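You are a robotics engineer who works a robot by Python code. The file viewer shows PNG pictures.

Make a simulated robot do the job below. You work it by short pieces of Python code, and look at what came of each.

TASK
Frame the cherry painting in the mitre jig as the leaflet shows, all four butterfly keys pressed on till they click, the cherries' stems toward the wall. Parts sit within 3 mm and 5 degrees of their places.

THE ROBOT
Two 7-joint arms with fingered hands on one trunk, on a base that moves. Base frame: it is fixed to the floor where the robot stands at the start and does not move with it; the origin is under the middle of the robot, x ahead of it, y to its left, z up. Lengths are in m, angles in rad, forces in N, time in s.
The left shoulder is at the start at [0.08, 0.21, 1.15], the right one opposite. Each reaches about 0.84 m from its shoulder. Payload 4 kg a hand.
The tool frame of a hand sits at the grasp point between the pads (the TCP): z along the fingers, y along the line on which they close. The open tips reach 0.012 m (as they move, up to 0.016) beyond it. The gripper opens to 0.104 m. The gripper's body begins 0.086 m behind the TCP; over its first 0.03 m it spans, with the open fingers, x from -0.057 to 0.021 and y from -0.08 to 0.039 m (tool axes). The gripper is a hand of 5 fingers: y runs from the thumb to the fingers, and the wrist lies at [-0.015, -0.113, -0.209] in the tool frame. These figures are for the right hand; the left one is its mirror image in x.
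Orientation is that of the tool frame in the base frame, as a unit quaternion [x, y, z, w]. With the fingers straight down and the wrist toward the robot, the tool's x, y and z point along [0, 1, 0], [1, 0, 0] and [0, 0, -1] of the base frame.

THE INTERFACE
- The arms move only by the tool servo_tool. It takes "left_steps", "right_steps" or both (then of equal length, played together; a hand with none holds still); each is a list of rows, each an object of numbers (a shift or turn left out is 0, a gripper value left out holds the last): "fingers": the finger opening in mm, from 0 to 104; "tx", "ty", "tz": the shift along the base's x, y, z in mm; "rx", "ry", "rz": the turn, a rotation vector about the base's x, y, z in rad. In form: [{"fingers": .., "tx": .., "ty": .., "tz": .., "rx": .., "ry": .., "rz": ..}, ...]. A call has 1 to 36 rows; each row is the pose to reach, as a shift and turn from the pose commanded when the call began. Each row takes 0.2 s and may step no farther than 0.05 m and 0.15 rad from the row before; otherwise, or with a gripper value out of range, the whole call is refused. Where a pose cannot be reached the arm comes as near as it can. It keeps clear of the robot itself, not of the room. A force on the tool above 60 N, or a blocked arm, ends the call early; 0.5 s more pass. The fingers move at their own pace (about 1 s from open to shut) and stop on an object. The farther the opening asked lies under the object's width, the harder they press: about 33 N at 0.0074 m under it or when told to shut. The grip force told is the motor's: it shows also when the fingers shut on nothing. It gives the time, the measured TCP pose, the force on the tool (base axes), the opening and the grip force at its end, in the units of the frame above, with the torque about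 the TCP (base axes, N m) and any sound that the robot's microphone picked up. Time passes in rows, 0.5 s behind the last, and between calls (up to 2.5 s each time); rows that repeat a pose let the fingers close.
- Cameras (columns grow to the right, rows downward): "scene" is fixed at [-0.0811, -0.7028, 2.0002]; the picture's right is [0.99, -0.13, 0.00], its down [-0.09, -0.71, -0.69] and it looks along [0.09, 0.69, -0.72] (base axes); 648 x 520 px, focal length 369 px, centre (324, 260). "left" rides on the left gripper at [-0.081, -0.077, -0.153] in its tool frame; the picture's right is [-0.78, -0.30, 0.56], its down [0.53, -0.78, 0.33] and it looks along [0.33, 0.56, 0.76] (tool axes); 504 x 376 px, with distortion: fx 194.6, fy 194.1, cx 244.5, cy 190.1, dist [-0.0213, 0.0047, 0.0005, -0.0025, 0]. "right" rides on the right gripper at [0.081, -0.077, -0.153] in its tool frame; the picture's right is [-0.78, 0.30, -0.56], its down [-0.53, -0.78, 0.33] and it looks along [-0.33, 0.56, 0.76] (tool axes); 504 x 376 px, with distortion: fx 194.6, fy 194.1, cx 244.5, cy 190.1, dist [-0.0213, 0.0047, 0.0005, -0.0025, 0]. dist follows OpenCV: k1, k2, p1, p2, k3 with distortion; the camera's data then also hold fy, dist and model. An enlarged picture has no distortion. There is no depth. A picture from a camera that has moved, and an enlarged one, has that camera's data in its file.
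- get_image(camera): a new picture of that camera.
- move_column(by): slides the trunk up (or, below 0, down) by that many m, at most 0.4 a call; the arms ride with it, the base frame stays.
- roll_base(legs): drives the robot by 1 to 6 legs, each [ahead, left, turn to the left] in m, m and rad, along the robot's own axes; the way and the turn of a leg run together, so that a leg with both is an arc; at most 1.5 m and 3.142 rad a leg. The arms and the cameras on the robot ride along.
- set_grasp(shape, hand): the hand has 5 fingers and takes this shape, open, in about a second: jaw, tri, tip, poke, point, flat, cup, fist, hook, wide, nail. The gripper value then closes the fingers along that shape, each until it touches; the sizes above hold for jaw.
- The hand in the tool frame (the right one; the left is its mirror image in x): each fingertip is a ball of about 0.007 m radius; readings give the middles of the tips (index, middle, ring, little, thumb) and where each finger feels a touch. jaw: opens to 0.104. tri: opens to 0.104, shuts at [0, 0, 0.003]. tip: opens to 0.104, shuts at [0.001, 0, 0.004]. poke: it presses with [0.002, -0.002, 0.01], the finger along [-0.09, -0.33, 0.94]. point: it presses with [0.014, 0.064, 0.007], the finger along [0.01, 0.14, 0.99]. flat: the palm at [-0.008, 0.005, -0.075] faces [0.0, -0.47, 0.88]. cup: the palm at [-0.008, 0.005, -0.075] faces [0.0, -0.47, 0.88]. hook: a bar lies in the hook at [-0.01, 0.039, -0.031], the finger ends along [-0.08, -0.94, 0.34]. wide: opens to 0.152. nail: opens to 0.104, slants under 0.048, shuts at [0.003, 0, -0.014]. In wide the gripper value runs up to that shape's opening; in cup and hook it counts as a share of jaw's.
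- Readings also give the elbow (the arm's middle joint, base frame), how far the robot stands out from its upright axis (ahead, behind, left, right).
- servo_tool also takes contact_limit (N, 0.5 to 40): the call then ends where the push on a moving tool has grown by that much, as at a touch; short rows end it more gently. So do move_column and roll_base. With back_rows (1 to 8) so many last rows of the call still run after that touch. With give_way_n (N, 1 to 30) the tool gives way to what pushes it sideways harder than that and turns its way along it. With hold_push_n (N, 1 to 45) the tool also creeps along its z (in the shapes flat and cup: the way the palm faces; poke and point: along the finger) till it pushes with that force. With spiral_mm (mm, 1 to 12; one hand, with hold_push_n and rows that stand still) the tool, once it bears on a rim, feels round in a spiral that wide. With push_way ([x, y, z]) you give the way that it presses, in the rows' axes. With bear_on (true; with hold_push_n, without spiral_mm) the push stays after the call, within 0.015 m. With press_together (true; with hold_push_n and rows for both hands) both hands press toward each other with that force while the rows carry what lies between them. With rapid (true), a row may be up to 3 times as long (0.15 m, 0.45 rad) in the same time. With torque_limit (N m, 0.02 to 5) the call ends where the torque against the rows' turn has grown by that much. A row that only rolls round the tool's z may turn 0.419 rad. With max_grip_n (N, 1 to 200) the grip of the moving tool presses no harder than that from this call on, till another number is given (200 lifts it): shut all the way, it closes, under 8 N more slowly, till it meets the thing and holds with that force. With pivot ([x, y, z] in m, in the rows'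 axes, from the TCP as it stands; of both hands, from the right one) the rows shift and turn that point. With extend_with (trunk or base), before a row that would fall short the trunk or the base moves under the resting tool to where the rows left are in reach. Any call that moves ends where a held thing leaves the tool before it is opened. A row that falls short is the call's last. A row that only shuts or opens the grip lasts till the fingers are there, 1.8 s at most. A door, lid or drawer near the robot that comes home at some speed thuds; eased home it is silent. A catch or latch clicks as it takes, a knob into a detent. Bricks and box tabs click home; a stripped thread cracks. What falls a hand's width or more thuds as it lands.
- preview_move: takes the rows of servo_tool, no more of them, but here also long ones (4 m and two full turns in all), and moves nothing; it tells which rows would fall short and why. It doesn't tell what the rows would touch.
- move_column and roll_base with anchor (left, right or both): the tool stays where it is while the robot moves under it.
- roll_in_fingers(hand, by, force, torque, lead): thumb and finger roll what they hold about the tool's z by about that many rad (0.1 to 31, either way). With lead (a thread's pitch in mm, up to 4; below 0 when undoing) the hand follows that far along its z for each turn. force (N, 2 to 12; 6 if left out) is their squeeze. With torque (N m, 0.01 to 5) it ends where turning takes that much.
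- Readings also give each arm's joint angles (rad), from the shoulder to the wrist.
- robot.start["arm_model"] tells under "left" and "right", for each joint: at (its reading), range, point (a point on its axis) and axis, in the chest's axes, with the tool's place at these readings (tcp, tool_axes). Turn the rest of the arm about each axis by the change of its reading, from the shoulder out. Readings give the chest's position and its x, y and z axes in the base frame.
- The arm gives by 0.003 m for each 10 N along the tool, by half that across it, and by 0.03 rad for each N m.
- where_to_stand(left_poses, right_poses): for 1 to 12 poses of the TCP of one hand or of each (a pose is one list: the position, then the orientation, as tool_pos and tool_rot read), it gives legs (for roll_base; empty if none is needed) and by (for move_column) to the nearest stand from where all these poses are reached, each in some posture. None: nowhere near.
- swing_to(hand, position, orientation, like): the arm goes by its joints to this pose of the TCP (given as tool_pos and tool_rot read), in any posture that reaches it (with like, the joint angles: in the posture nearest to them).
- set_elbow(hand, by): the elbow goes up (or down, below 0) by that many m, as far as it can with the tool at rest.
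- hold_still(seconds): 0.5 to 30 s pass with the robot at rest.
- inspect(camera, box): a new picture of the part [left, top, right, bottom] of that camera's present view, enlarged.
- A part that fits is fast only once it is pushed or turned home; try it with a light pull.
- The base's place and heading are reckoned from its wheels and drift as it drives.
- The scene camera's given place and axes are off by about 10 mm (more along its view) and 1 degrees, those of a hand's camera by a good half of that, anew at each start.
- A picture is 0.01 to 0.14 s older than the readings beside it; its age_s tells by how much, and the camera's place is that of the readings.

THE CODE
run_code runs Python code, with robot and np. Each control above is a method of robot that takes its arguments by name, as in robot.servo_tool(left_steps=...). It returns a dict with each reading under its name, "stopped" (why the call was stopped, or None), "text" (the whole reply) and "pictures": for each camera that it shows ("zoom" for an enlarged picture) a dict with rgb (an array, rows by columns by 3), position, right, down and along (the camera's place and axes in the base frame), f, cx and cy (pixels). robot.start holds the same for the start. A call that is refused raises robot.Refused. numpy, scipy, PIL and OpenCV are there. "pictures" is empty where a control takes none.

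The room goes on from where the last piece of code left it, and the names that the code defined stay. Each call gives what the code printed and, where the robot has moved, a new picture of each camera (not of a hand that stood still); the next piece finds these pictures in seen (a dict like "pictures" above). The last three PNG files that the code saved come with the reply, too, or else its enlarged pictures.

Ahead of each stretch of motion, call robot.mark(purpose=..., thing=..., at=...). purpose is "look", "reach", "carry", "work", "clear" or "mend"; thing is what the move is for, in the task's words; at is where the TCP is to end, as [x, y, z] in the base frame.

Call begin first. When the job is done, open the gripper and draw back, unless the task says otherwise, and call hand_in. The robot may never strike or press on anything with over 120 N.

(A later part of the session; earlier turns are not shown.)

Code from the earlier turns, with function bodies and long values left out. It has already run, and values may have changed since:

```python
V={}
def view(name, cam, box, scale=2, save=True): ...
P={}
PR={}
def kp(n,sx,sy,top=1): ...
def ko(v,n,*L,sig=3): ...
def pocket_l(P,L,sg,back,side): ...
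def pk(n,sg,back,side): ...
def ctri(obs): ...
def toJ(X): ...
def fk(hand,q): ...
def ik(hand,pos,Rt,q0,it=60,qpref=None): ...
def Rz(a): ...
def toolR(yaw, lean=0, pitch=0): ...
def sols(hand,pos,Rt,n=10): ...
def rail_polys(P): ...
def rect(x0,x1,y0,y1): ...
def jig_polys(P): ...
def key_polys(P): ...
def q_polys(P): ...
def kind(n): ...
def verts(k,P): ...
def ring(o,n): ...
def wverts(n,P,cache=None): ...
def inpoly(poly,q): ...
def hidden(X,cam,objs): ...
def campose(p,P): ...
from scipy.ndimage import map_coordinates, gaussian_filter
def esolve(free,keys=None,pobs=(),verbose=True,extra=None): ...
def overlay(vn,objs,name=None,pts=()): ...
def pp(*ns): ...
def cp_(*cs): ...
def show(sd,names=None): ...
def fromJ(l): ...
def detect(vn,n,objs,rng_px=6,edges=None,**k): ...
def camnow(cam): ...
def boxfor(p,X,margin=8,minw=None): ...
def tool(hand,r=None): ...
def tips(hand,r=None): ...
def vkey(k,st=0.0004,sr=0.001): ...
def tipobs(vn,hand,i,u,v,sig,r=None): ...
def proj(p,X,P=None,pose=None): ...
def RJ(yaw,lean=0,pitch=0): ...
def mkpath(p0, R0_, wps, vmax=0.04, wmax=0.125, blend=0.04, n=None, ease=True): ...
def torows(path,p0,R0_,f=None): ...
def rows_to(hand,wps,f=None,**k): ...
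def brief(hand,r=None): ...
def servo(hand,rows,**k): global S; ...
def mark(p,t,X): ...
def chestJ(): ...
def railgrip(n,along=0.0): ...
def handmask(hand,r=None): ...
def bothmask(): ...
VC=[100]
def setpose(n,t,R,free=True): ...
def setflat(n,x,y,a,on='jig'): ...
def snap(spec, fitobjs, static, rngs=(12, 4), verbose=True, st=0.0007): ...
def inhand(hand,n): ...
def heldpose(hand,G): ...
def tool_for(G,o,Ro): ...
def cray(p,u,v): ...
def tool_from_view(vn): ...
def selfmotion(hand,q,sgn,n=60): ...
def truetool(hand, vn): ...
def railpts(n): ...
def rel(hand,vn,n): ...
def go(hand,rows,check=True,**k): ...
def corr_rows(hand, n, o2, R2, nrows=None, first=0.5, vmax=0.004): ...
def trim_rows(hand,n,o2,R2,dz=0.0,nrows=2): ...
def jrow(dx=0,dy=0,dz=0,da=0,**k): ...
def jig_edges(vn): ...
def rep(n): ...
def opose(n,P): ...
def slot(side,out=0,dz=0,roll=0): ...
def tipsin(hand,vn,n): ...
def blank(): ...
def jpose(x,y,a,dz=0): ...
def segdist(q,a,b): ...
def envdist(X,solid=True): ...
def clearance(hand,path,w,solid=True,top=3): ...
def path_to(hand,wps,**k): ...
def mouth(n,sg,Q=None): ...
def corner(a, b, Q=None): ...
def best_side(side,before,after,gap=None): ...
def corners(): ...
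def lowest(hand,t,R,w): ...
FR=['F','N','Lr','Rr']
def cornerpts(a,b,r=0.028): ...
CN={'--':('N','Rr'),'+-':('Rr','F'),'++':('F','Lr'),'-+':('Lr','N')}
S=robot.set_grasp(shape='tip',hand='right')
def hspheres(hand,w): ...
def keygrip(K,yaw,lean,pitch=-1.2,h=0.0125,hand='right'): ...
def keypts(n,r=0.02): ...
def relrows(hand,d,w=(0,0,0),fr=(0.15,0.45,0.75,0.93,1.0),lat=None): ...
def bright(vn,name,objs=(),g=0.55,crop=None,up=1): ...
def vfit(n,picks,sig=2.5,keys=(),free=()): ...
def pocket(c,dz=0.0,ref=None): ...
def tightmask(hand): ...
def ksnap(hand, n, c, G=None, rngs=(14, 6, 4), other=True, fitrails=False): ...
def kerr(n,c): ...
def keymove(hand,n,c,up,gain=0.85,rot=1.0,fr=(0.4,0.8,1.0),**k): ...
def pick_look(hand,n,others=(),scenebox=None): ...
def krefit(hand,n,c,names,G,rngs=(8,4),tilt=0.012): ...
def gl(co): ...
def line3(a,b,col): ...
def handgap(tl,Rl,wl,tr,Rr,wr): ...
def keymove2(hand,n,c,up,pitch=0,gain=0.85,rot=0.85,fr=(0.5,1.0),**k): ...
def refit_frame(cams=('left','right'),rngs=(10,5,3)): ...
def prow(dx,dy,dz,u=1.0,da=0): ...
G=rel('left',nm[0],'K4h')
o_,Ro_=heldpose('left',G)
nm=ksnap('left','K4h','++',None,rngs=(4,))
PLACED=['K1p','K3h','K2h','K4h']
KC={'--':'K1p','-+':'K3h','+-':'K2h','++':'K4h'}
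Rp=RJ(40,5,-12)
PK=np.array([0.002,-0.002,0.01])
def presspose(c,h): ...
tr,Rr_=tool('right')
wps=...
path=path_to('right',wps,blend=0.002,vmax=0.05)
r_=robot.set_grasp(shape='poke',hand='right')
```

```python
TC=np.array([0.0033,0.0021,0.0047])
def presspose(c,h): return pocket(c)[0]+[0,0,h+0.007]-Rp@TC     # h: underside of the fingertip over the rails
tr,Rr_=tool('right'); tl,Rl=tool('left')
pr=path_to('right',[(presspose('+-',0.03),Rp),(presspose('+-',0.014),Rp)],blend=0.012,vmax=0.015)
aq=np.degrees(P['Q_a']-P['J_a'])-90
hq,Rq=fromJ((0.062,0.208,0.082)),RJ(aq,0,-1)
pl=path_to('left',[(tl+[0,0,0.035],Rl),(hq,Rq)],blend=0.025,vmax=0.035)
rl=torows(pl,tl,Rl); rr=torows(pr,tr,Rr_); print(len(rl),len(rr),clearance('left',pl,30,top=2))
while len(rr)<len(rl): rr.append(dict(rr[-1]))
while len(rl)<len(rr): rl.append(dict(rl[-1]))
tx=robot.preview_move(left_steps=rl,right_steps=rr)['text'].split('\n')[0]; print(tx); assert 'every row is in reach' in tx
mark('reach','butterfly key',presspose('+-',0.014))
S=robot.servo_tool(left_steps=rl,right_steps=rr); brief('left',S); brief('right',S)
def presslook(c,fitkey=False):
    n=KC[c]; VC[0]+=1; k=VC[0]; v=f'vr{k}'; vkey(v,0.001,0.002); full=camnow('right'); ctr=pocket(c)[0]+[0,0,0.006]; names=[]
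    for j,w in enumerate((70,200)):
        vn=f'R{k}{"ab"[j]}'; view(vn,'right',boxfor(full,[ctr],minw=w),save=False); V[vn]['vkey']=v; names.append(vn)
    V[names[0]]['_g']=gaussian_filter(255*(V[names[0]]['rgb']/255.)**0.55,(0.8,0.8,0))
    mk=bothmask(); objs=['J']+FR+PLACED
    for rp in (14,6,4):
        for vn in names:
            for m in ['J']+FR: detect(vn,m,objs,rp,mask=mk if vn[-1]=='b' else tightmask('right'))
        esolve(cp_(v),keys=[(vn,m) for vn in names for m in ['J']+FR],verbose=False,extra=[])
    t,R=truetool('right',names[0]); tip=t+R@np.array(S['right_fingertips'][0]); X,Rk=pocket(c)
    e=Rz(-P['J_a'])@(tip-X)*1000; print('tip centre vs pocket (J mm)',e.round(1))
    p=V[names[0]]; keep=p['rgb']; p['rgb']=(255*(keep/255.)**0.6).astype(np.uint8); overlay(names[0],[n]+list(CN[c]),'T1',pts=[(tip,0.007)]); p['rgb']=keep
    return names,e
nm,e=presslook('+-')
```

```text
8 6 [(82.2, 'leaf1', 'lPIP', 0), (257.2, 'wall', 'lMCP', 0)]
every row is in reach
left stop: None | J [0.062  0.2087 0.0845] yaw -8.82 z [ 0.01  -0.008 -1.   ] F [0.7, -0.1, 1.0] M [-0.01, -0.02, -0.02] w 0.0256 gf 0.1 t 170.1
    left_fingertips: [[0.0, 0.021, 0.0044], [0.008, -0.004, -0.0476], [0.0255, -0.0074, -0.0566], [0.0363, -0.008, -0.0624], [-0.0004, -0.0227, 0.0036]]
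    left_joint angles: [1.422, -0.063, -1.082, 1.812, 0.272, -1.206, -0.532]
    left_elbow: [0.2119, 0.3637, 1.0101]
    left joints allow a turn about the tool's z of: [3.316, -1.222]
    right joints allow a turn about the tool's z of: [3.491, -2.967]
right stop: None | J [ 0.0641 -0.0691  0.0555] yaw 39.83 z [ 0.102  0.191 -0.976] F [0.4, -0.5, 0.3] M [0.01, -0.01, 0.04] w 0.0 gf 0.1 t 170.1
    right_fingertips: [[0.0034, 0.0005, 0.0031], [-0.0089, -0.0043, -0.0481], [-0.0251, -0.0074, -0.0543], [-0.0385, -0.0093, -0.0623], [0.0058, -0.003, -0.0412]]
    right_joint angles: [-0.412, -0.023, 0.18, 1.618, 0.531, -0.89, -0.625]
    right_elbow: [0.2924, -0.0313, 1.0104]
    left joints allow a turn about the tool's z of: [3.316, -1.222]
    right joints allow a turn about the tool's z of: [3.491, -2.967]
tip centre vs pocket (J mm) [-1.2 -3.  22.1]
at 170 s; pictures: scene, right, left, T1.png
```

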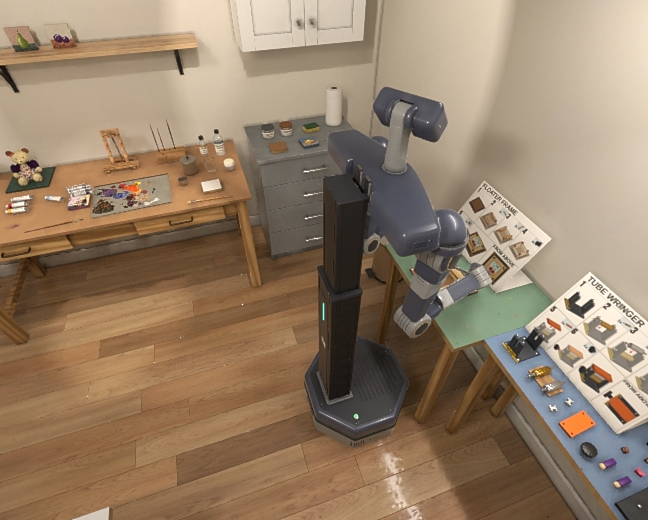

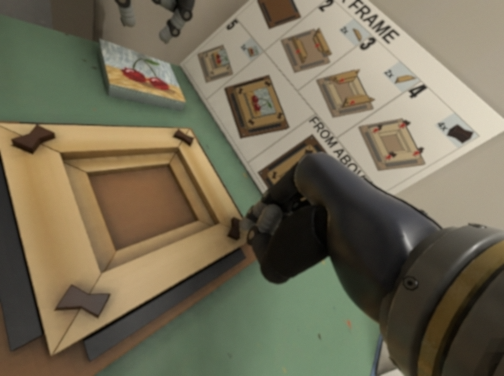

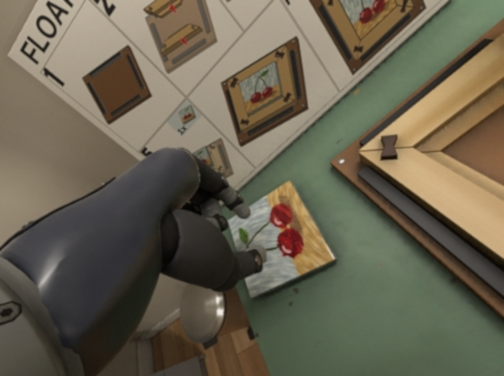

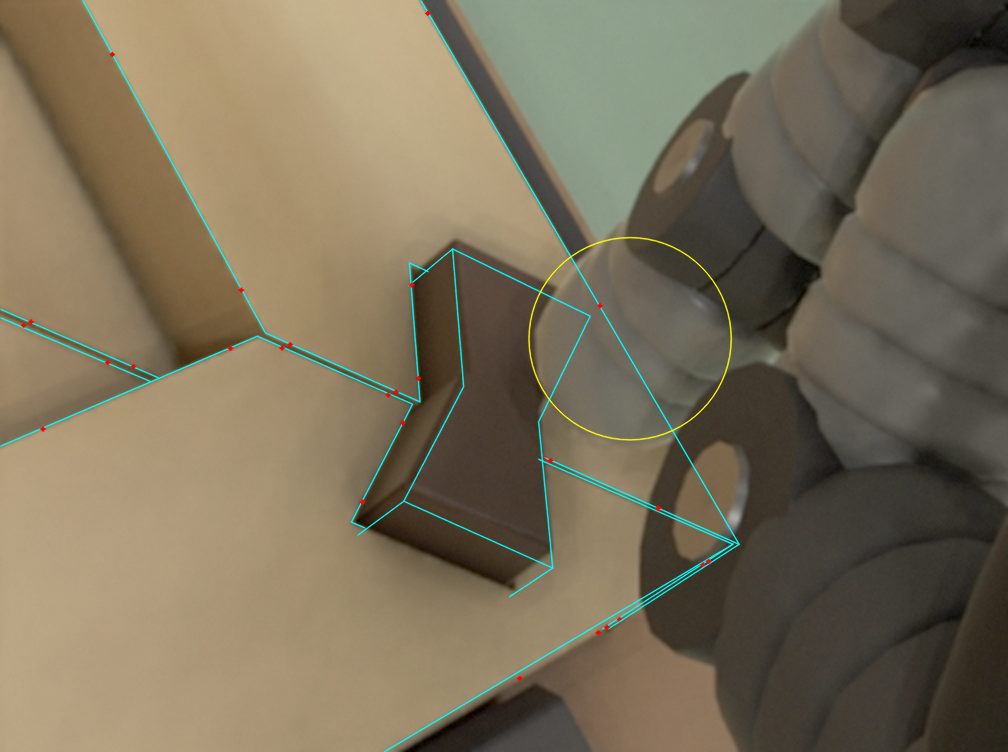

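```python
mark('work','butterfly key',presspose('+-',0.004))
dx,dy=-e[0],-e[1]
rows=[jrow(dx*0.8,dy*0.8,-3.5),jrow(dx,dy,-7)]+[jrow(dx,dy,-7-1.5*i) for i in range(1,9)]
servo('right',rows,contact_limit=20)
print(S['text'])
nm,e=presslook('+-')
```

```text
right stop: None | J [ 0.0662 -0.0645  0.0436] yaw 39.73 z [ 0.114  0.204 -0.972] F [-2.5, 0.1, 13.3] M [0.09, 0.04, 0.0] w 0.0 gf 0.2 t 172.6
    right_fingertips: [[0.0036, -0.0004, 0.001], [-0.0089, -0.0043, -0.0481], [-0.0251, -0.0074, -0.0543], [-0.0385, -0.0093, -0.0623], [0.0058, -0.003, -0.0412]]
    right_touch: [[0.0052, 0.0019, 0.0098], -, -, -, -]
    right_joint angles: [-0.412, -0.017, 0.175, 1.567, 0.56, -0.838, -0.658]
    right_elbow: [0.2888, -0.0317, 1.0099]
    right joints allow a turn about the tool's z of: [3.491, -2.793]
    heard: snap
time_s: 172.6
left_tool_pos: [0.5754, 0.5061, 0.8836]
left_tool_rot: [0.686, 0.728, 0.002, 0.007]
left_ft_force: [-0.2, 0.5, -0.7]
left_moment: [0.04, 0.0, -0.04]
left_grip_width: 0.0256
left_finger_force: 0.1
left_shape: tip
left_fingertips: [[0.0, 0.021, 0.0044], [0.008, -0.004, -0.0476], [0.0255, -0.0074, -0.0566], [0.0363, -0.008, -0.0624], [-0.0004, -0.0227, 0.0036]]
left_joint angles: [1.421, -0.065, -1.086, 1.812, 0.262, -1.204, -0.52]
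left_elbow: [0.2132, 0.3599, 1.0083]
right_tool_pos: [0.6361, 0.2404, 0.8435]
right_tool_rot: [0.324, 0.939, 0.118, -0.003]
right_ft_force: [-2.5, 0.1, 13.3]
right_moment: [0.09, 0.04, 0.0]
right_grip_width: 0.0
right_finger_force: 0.2
right_shape: poke
right_fingertips: [[0.0036, -0.0004, 0.001], [-0.0089, -0.0043, -0.0481], [-0.0251, -0.0074, -0.0543], [-0.0385, -0.0093, -0.0623], [0.0058, -0.003, -0.0412]]
right_touch: [[0.0052, 0.0019, 0.0098], -, -, -, -]
right_joint angles: [-0.412, -0.017, 0.175, 1.567, 0.56, -0.838, -0.658]
right_elbow: [0.2888, -0.0317, 1.0099]
right joints allow a turn about the tool's z of: [3.491, -2.793]
trunk travel left (down, up): [-0.683, 0.157]
robot x, y, heading: [0.1947, 0.172, 0.203]
stands out: [0.495, 0.27, 0.334, 0.295]
chest position: [0.1943, 0.1713, 1.3069]
chest axes: [[0.979, 0.2038, 0.0001], [-0.2038, 0.979, -0.0004], [-0.0002, 0.0004, 1.0]]
heard: snap
tip centre vs pocket (J mm) [-0.1  1.  13.6]
at 173 s; pictures: scene, right, T1.png
```

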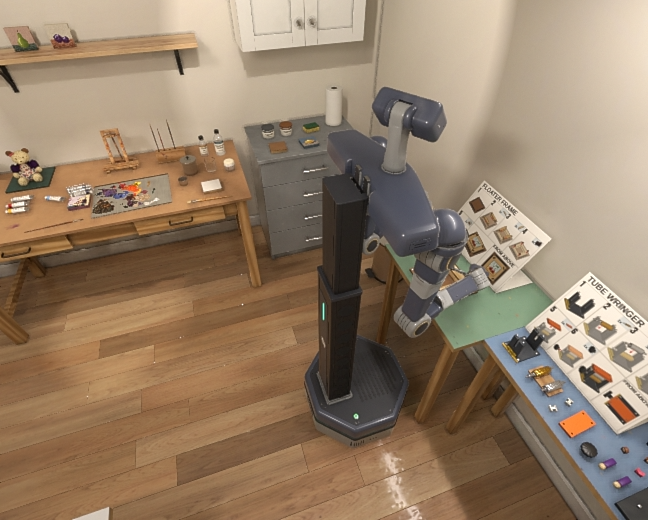

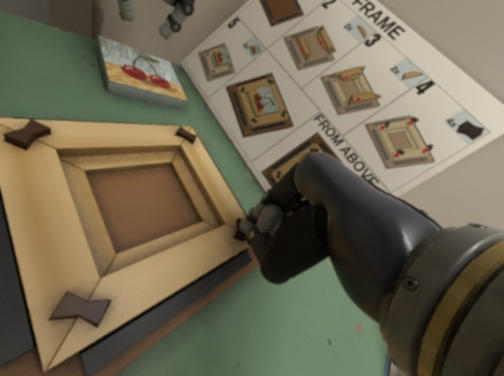

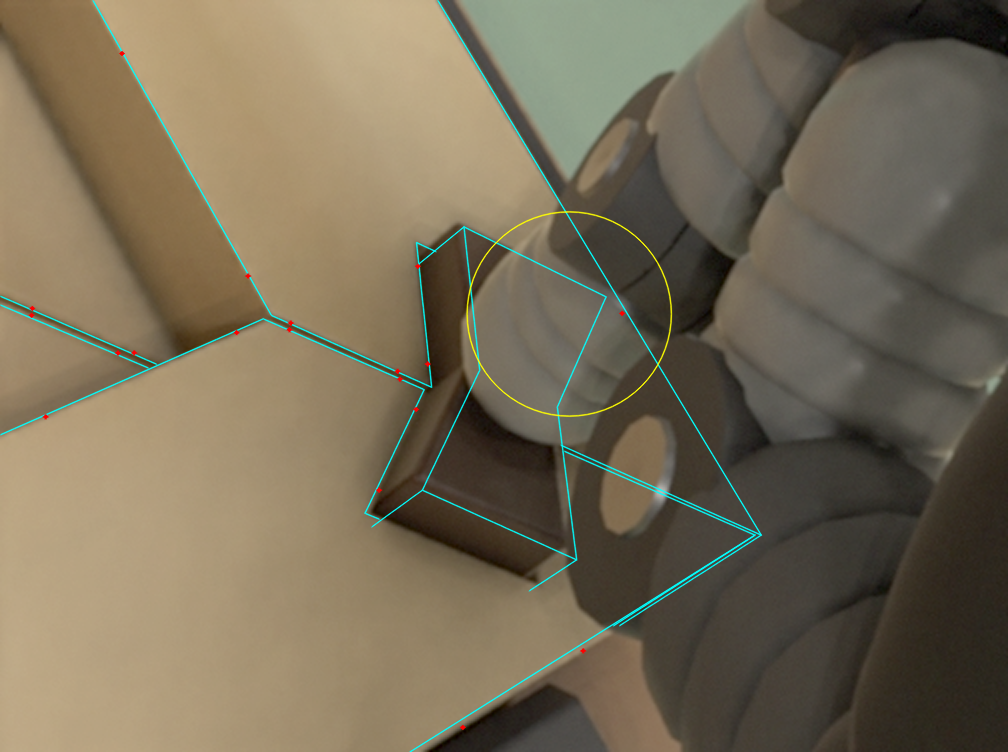

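```python
bright(nm[0],'T1',[],g=0.5)
full=camnow('left'); bx4=boxfor(full,[pocket('++')[0]+[0,0,0.003]],minw=60); view('P4a','left',bx4,save=False); bright('P4a','T2',[],g=0.6)
full=camnow('right'); view('Lf','right',[330,80,490,200],save=False); bright('Lf','T3',[],g=0.8)
```

```text
at 173 s; pictures: T1.png, T2.png, T3.png
```

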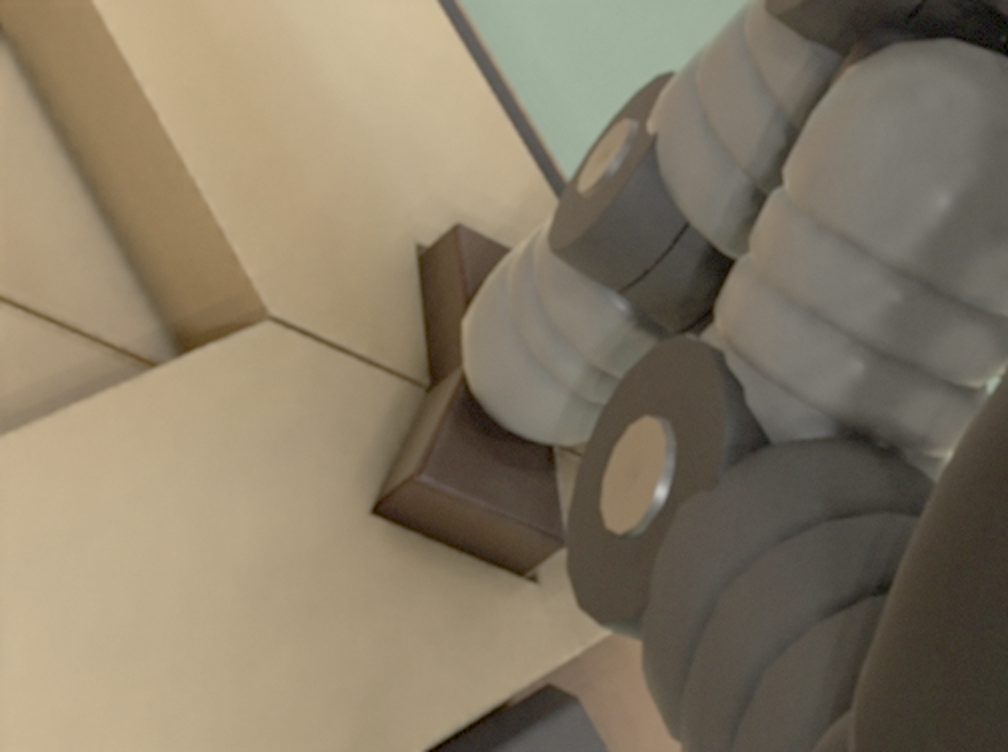

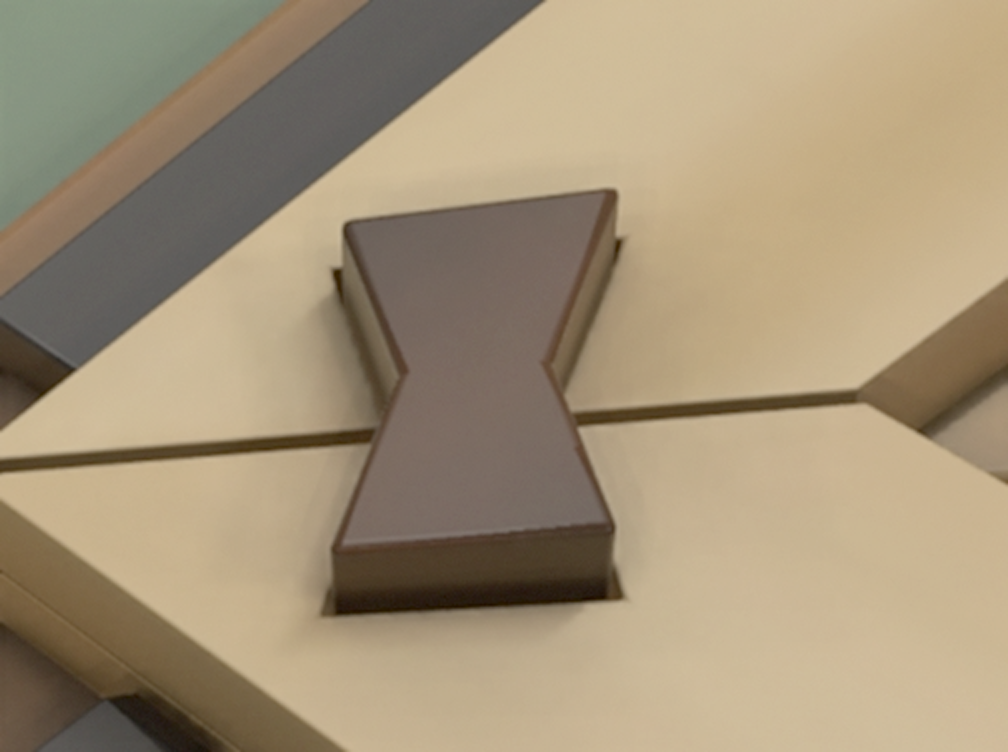

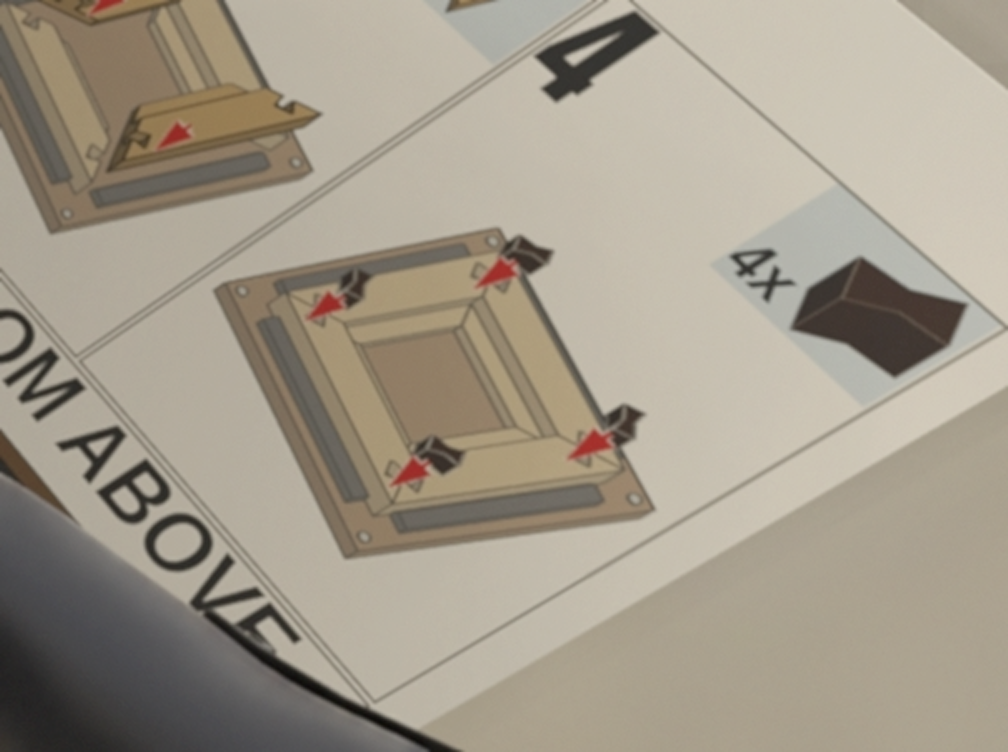

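```python
servo('right',[jrow(0,0,-1.5*i) for i in range(1,5)],contact_limit=9)
print([l for l in S['text'].split('\n') if 'heard' in l])
nm2,e=presslook('+-'); bright(nm2[0],'T1',[],g=0.5)
```

```text
right stop: stopped in row 4 (right hand): the force on the tool changed by as much as was asked; the commanded pose now lies on the row's line, as far along as the tool got | J [ 0.0713 -0.0637  0.0442] yaw 39.57 z [ 0.119  0.208 -0.971] F [0.3, -1.1, 3.4] M [0.02, 0.03, 0.0] w 0.0 gf 0.0 t 174.2
    right_fingertips: [[0.0026, 0.0012, 0.0039], [-0.0089, -0.0043, -0.0481], [-0.0251, -0.0074, -0.0543], [-0.0385, -0.0093, -0.0623], [0.0058, -0.003, -0.0412]]
    right_touch: [[0.004, 0.0037, 0.011], -, -, -, -]
    right_joint angles: [-0.41, -0.017, 0.173, 1.567, 0.569, -0.831, -0.663]
    right_elbow: [0.2909, -0.031, 1.0102]
    right joints allow a turn about the tool's z of: [3.491, -2.793]
    stopped in row 4 (right hand): the force on the tool changed by as much as was asked; the commanded pose now lies on the row's line, as far along as the tool got
[]
tip centre vs pocket (J mm) [ 5.3  2.3 11.3]
at 174 s; pictures: scene, T1.png
```

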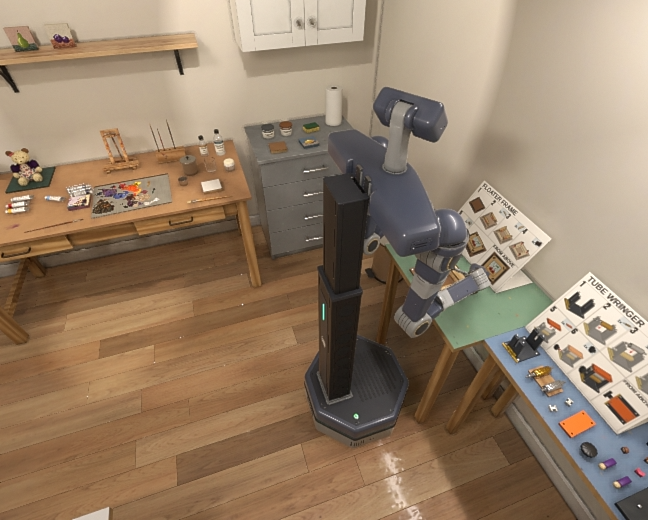

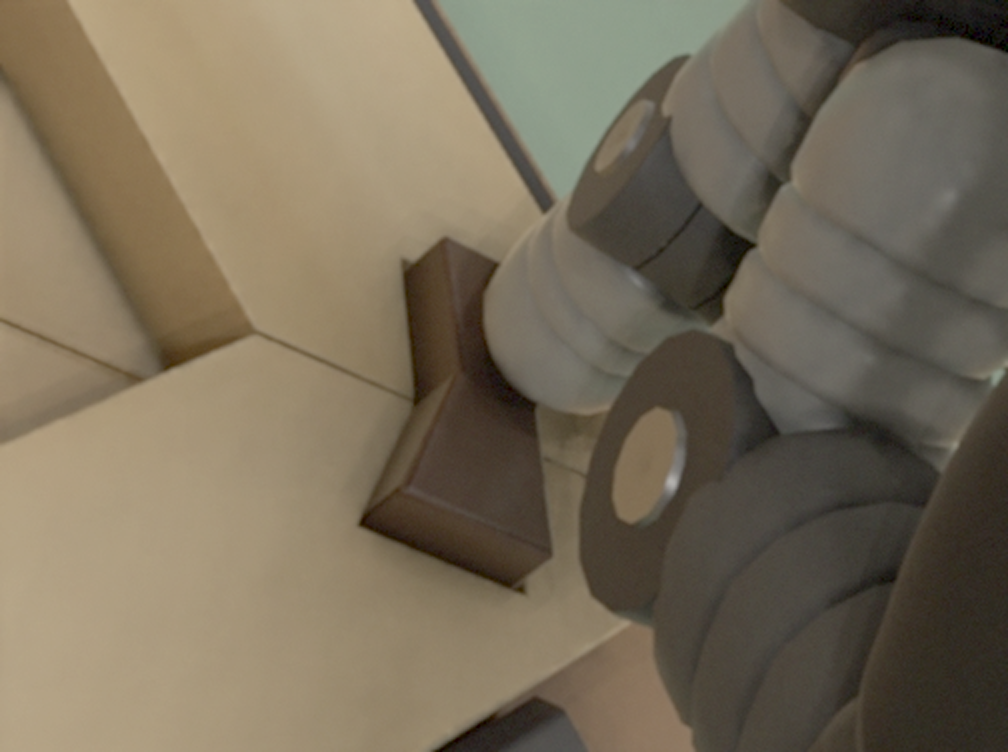

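```python
TC=np.array([0.0034,0.0005,0.0031]); AIM=np.array([-1.6,-3.4])
def presspose(c,h): return pocket(c)[0]+Rz(P['J_a'])@np.r_[AIM/1000,0]+[0,0,h+0.007]-Rp@TC
def tokey(c):
    tr,Rr_=tool('right'); tg=presspose(c,0.014)
    path=path_to('right',[(np.r_[tr[:2],tg[2]+0.008],Rp),(tg+[0,0,0.008],Rp),(tg,Rp)],blend=0.012,vmax=0.04)
    mark('reach','butterfly key',tg); print(len(path),[round(float(toJ(t)[2]),3) for t,_ in path]); return go('right',torows(path,tr,Rr_))
print(handgap(*tool('left'),26,presspose('++',0.02),Rp,0))
tokey('++')
nm,e=presslook('++')
```

```text
(58.3, 'cam', 'cam')
6 [0.054, 0.063, 0.063, 0.063, 0.061, 0.055]
right stop: None | J [0.0612 0.0587 0.0552] yaw 40.13 z [ 0.107  0.198 -0.974] F [0.6, -0.6, -0.1] M [0.0, 0.03, 0.0] w 0.0 gf 0.0 t 175.9
    right_fingertips: [[0.0026, 0.0012, 0.0039], [-0.0089, -0.0043, -0.0481], [-0.0251, -0.0074, -0.0543], [-0.0385, -0.0093, -0.0623], [0.0058, -0.003, -0.0412]]
    right_joint angles: [-0.611, 0.148, -0.01, 1.443, 0.183, -0.747, -0.136]
    right_elbow: [0.3355, -0.0027, 1.0074]
    right joints allow a turn about the tool's z of: [3.142, -2.967]
tip centre vs pocket (J mm) [-1.9 -3.  21.4]
at 176 s; pictures: scene, right, T1.png
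```

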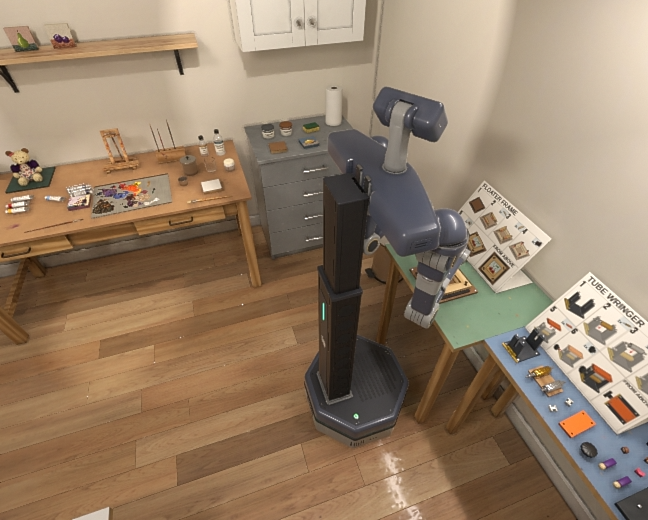

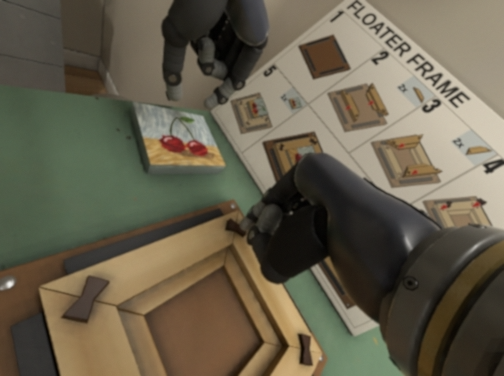

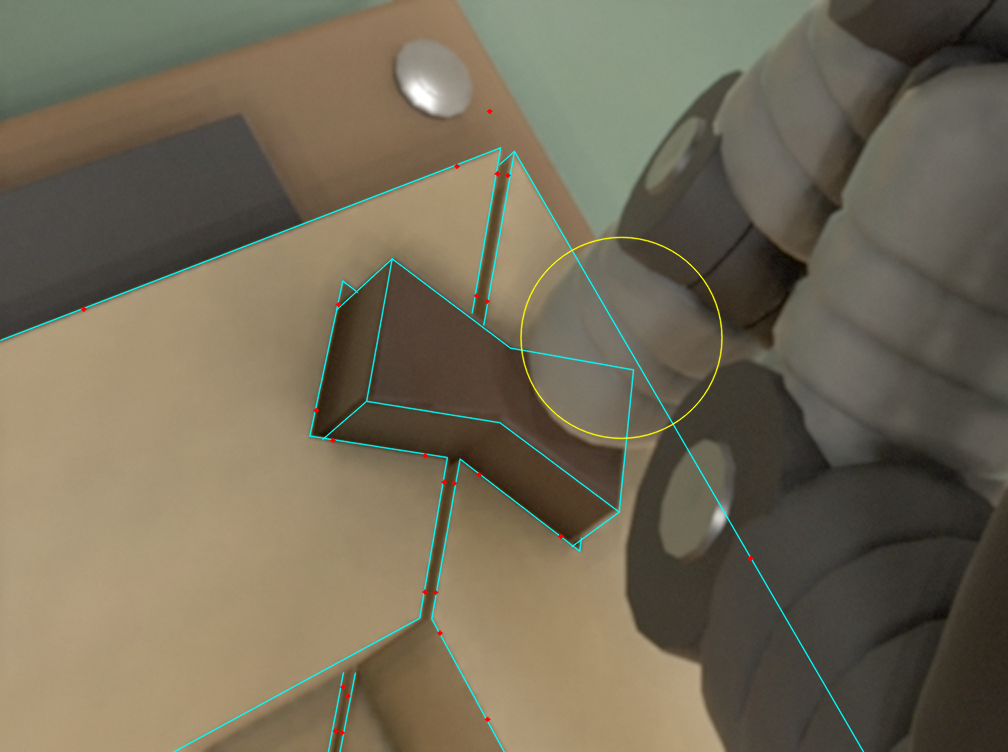

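```python
def presskey(c,e,extra=0):
    dx,dy=AIM-e[:2]; dz=e[2]-3.1+extra; z0=e[2]-15.5
    rows=[jrow(dx,dy,-z0*0.6),jrow(dx,dy,-z0)]+[jrow(dx-0.9*u,dy-0.5*u,-z0-(dz-z0)*u) for u in np.linspace(0,1,7)[1:]]
    mark('work','butterfly key',presspose(c,0.006)); servo('right',rows,contact_limit=20)
    print('HEARD',[l for l in S['text'].split('\n') if 'heard' in l])
presskey('++',e)
nm,e=presslook('++'); bright(nm[0],'T1',[],g=0.55)
view('P4b','left',bx4,save=False); bright('P4b','T2',[],g=0.6)
```

```text
right stop: None | J [0.0618 0.0582 0.0449] yaw 39.93 z [ 0.116  0.208 -0.971] F [0.5, -1.7, 12.4] M [0.13, 0.0, 0.04] w 0.0 gf 0.1 t 177.7
    right_fingertips: [[0.0021, -0.0008, 0.0029], [-0.0089, -0.0043, -0.0481], [-0.0251, -0.0074, -0.0543], [-0.0385, -0.0093, -0.0623], [0.0058, -0.003, -0.0412]]
    right_touch: [[0.0038, 0.0038, 0.0105], -, -, -, -]
    right_joint angles: [-0.606, 0.14, -0.01, 1.41, 0.204, -0.693, -0.159]
    right_elbow: [0.33, -0.008, 1.011]
    right joints allow a turn about the tool's z of: [2.967, -2.793]
    heard: snap
HEARD ['heard: snap']
tip centre vs pocket (J mm) [-2.8 -5.9 12.2]
at 178 s; pictures: scene, right, T1.png, T2.png
```

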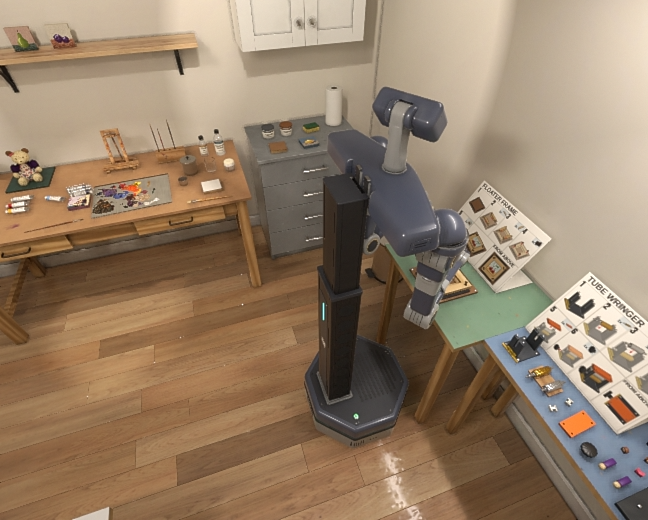

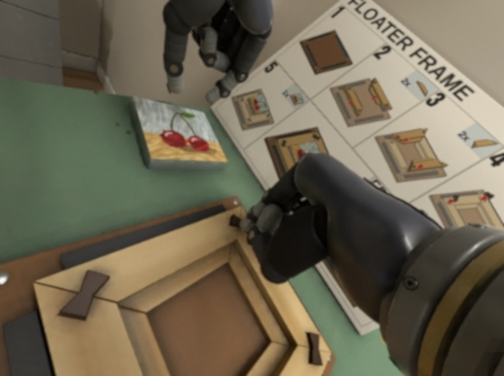

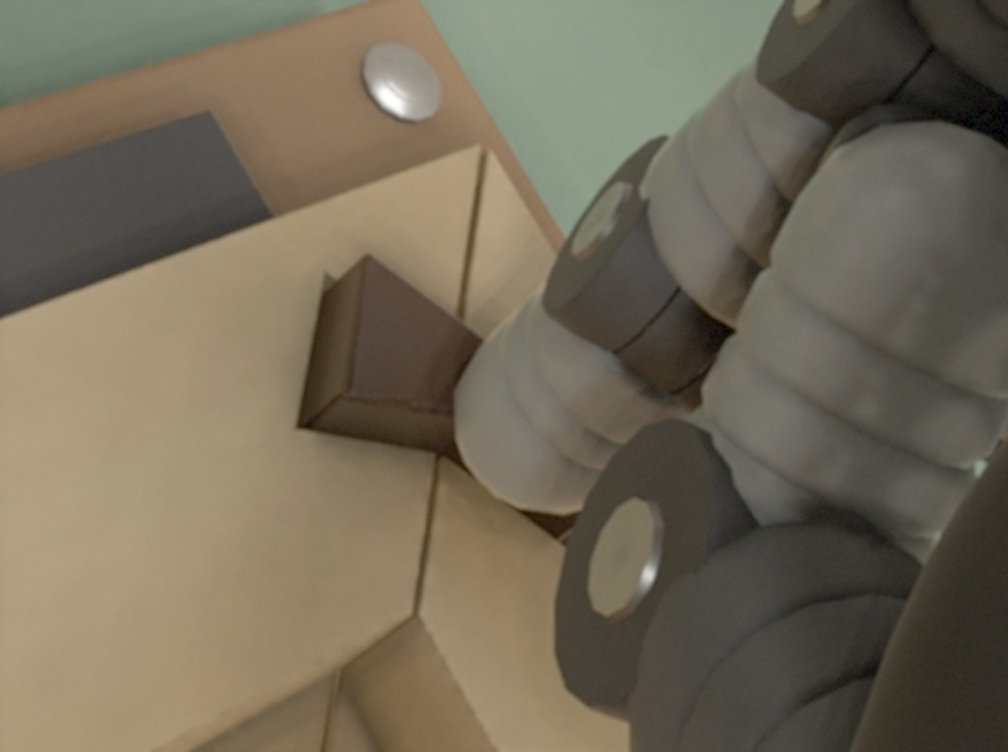

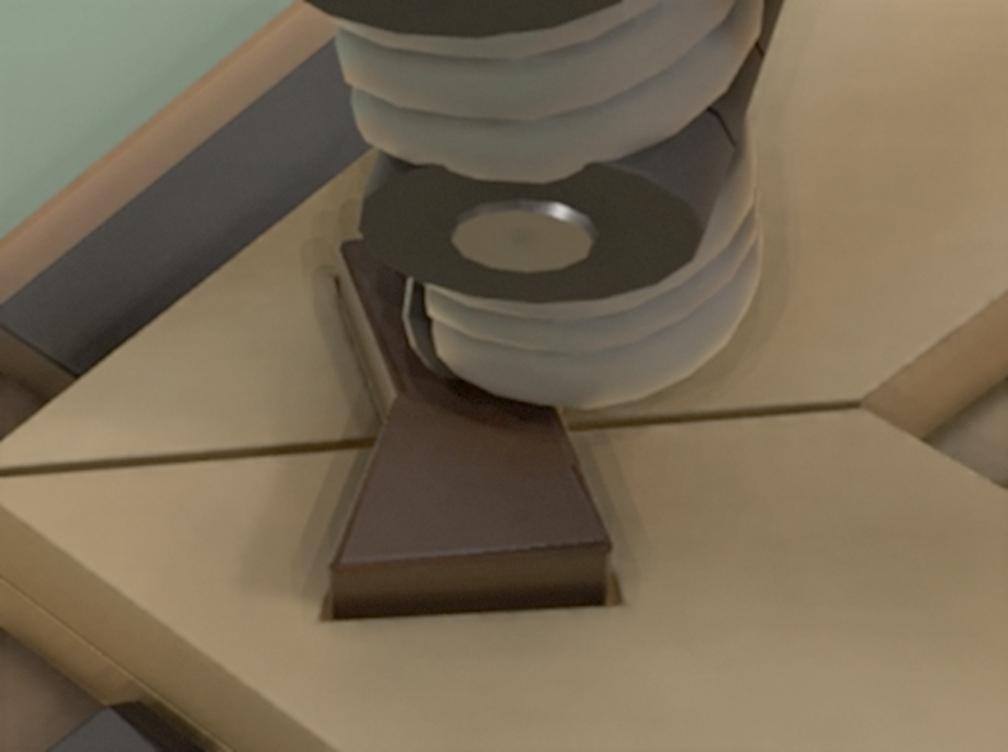

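```python
print(handgap(*tool('left'),26,presspose('-+',0.02),Rp,0))
AIM=np.array([-1.2,-2.8])
tokey('-+')
nm,e=presslook('-+')
```

```text
(84.6, 'cam', 'palm1')
6 [0.055, 0.063, 0.063, 0.063, 0.061, 0.055]
right stop: None | J [-0.0642  0.0552  0.0475] yaw 39.92 z [ 0.093  0.192 -0.977] F [-0.3, 1.3, 2.3] M [0.0, 0.0, 0.02] w 0.0 gf 0.0 t 179.3
    right_fingertips: [[0.0024, 0.0006, 0.0032], [-0.0089, -0.0043, -0.0481], [-0.0251, -0.0074, -0.0543], [-0.0385, -0.0093, -0.0623], [0.0058, -0.003, -0.0412]]
    right_touch: [[0.0036, 0.0039, 0.0115], -, -, -, -]
    right_joint angles: [-0.73, -0.164, -0.168, 1.709, -0.155, -0.705, 0.283]
    right_elbow: [0.2756, -0.0784, 1.0118]
    right joints allow a turn about the tool's z of: [3.491, -4.014]
tip centre vs pocket (J mm) [-0.2 -6.2 13.6]
at 179 s; pictures: scene, right, T1.png
```

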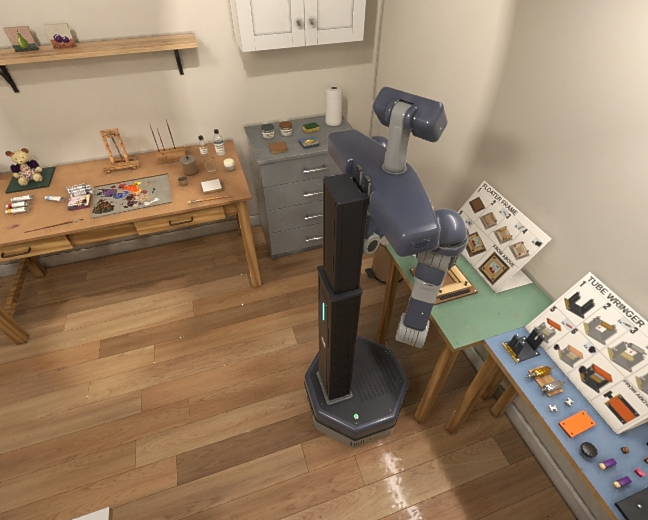

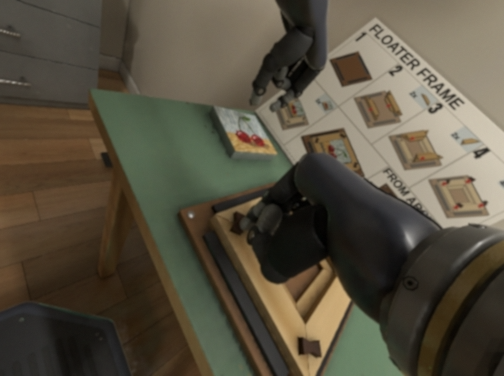

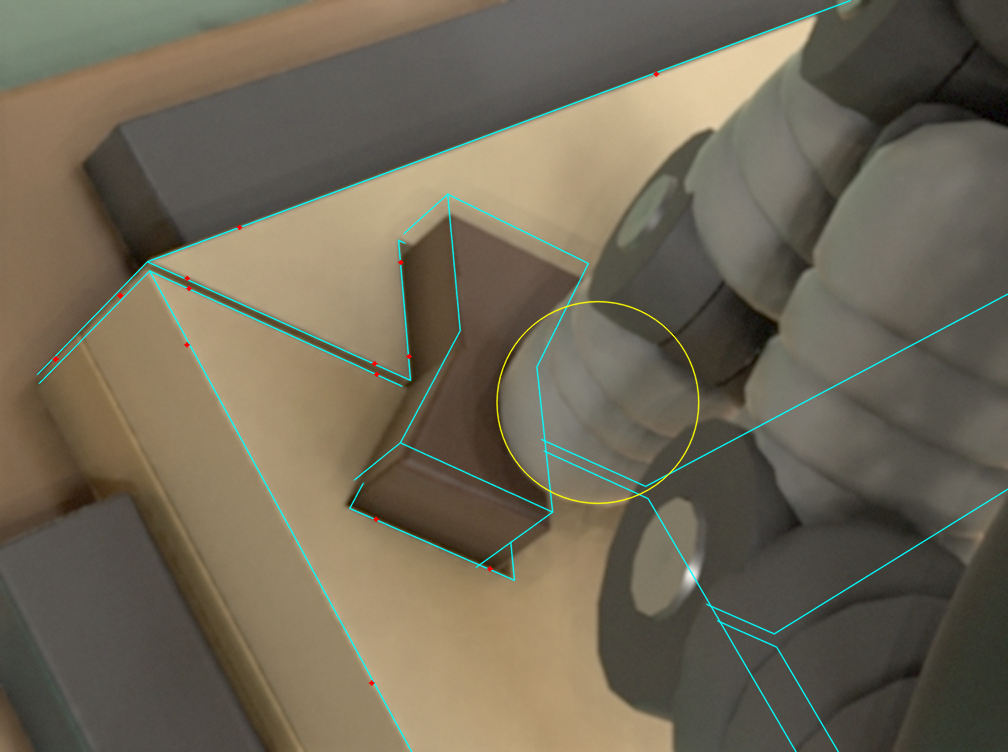

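```python
mark('work','butterfly key',presspose('-+',0.006))
rows=[jrow(-0.8,1.0,2.5),jrow(-1.6,2.4,2.0)]+[jrow(-1.6-0.6*u,2.4-0.2*u,2.0-11.5*u) for u in np.linspace(0,1,7)[1:]]
servo('right',rows,contact_limit=20)
nm,e=presslook('-+'); bright(nm[0],'T1',[],g=0.55)
```

```text
right stop: None | J [-0.0659  0.0587  0.0459] yaw 39.84 z [ 0.106  0.203 -0.973] F [0.4, -2.4, 14.1] M [0.08, 0.02, 0.01] w 0.0 gf 0.0 t 181.4
    right_fingertips: [[0.0021, -0.0014, 0.0029], [-0.0089, -0.0043, -0.0481], [-0.0251, -0.0074, -0.0543], [-0.0385, -0.0093, -0.0623], [0.0058, -0.003, -0.0412]]
    right_touch: [[0.004, 0.0027, 0.0097], -, -, -, -]
    right_joint angles: [-0.73, -0.162, -0.178, 1.691, -0.171, -0.677, 0.302]
    right_elbow: [0.2767, -0.0736, 1.0141]
    right joints allow a turn about the tool's z of: [2.793, -4.014]
    heard: snap
tip centre vs pocket (J mm) [-2.  -4.3 12. ]
at 181 s; pictures: scene, right, T1.png
```

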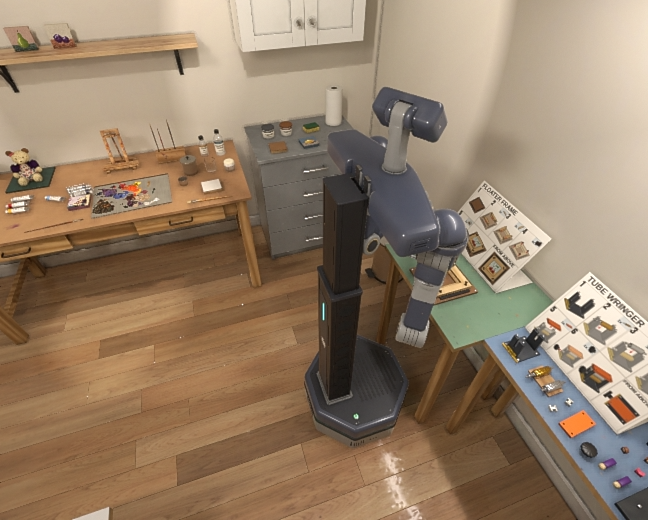

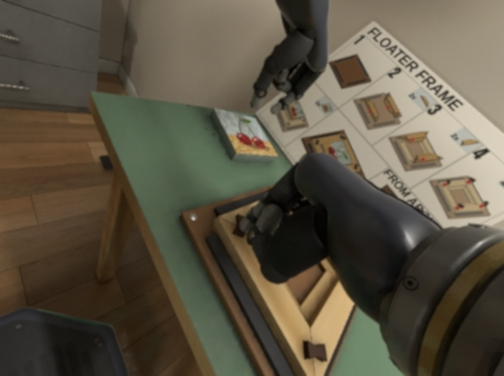

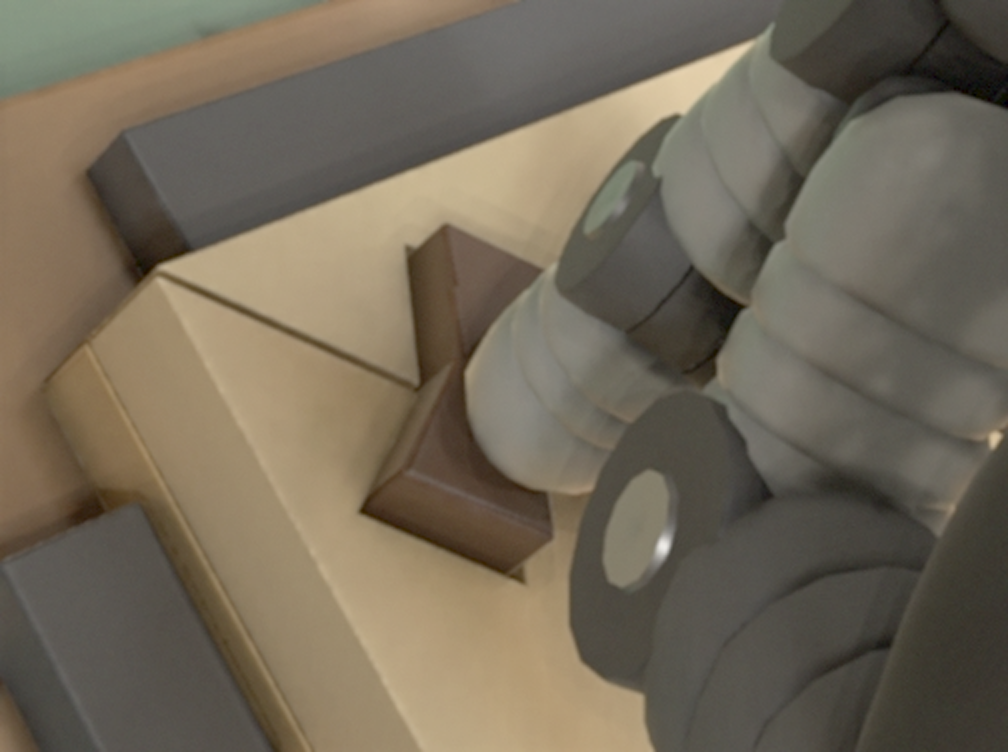

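```python
cmd=fromJ((-0.0664,0.0574,0.0372)); tg=presspose('--',0.014)
path=mkpath(cmd,Rp,[(np.r_[cmd[:2],tg[2]+0.008],Rp),(tg+[0,0,0.008],Rp),(tg,Rp)],blend=0.010,vmax=0.035)
print([toJ(t).round(3).tolist() for t,_ in path])
mark('reach','butterfly key',tg); go('right',torows(path,cmd,Rp))
nm,e=presslook('--')
```

```text
[[-0.066, 0.057, 0.047], [-0.066, 0.047, 0.063], [-0.066, 0.017, 0.063], [-0.065, -0.013, 0.063], [-0.065, -0.043, 0.063], [-0.064, -0.068, 0.061], [-0.064, -0.071, 0.055]]
right stop: None | J [-0.0648 -0.0727  0.0544] yaw 39.94 z [ 0.095  0.189 -0.977] F [-0.8, -0.5, 0.6] M [0.01, -0.01, 0.0] w 0.0 gf 0.2 t 183.2
    right_fingertips: [[0.0022, 0.0015, 0.003], [-0.0089, -0.0043, -0.0481], [-0.0251, -0.0074, -0.0543], [-0.0385, -0.0093, -0.0623], [0.0058, -0.003, -0.0412]]
    right_joint angles: [-0.794, -0.475, 0.229, 1.918, 0.37, -0.637, -0.243]
    right_elbow: [0.2264, -0.1508, 1.049]
    right joints allow a turn about the tool's z of: [1.745, -1.745]
tip centre vs pocket (J mm) [-0.5 -4.7 20.9]
at 183 s; pictures: scene, right, T1.png
```

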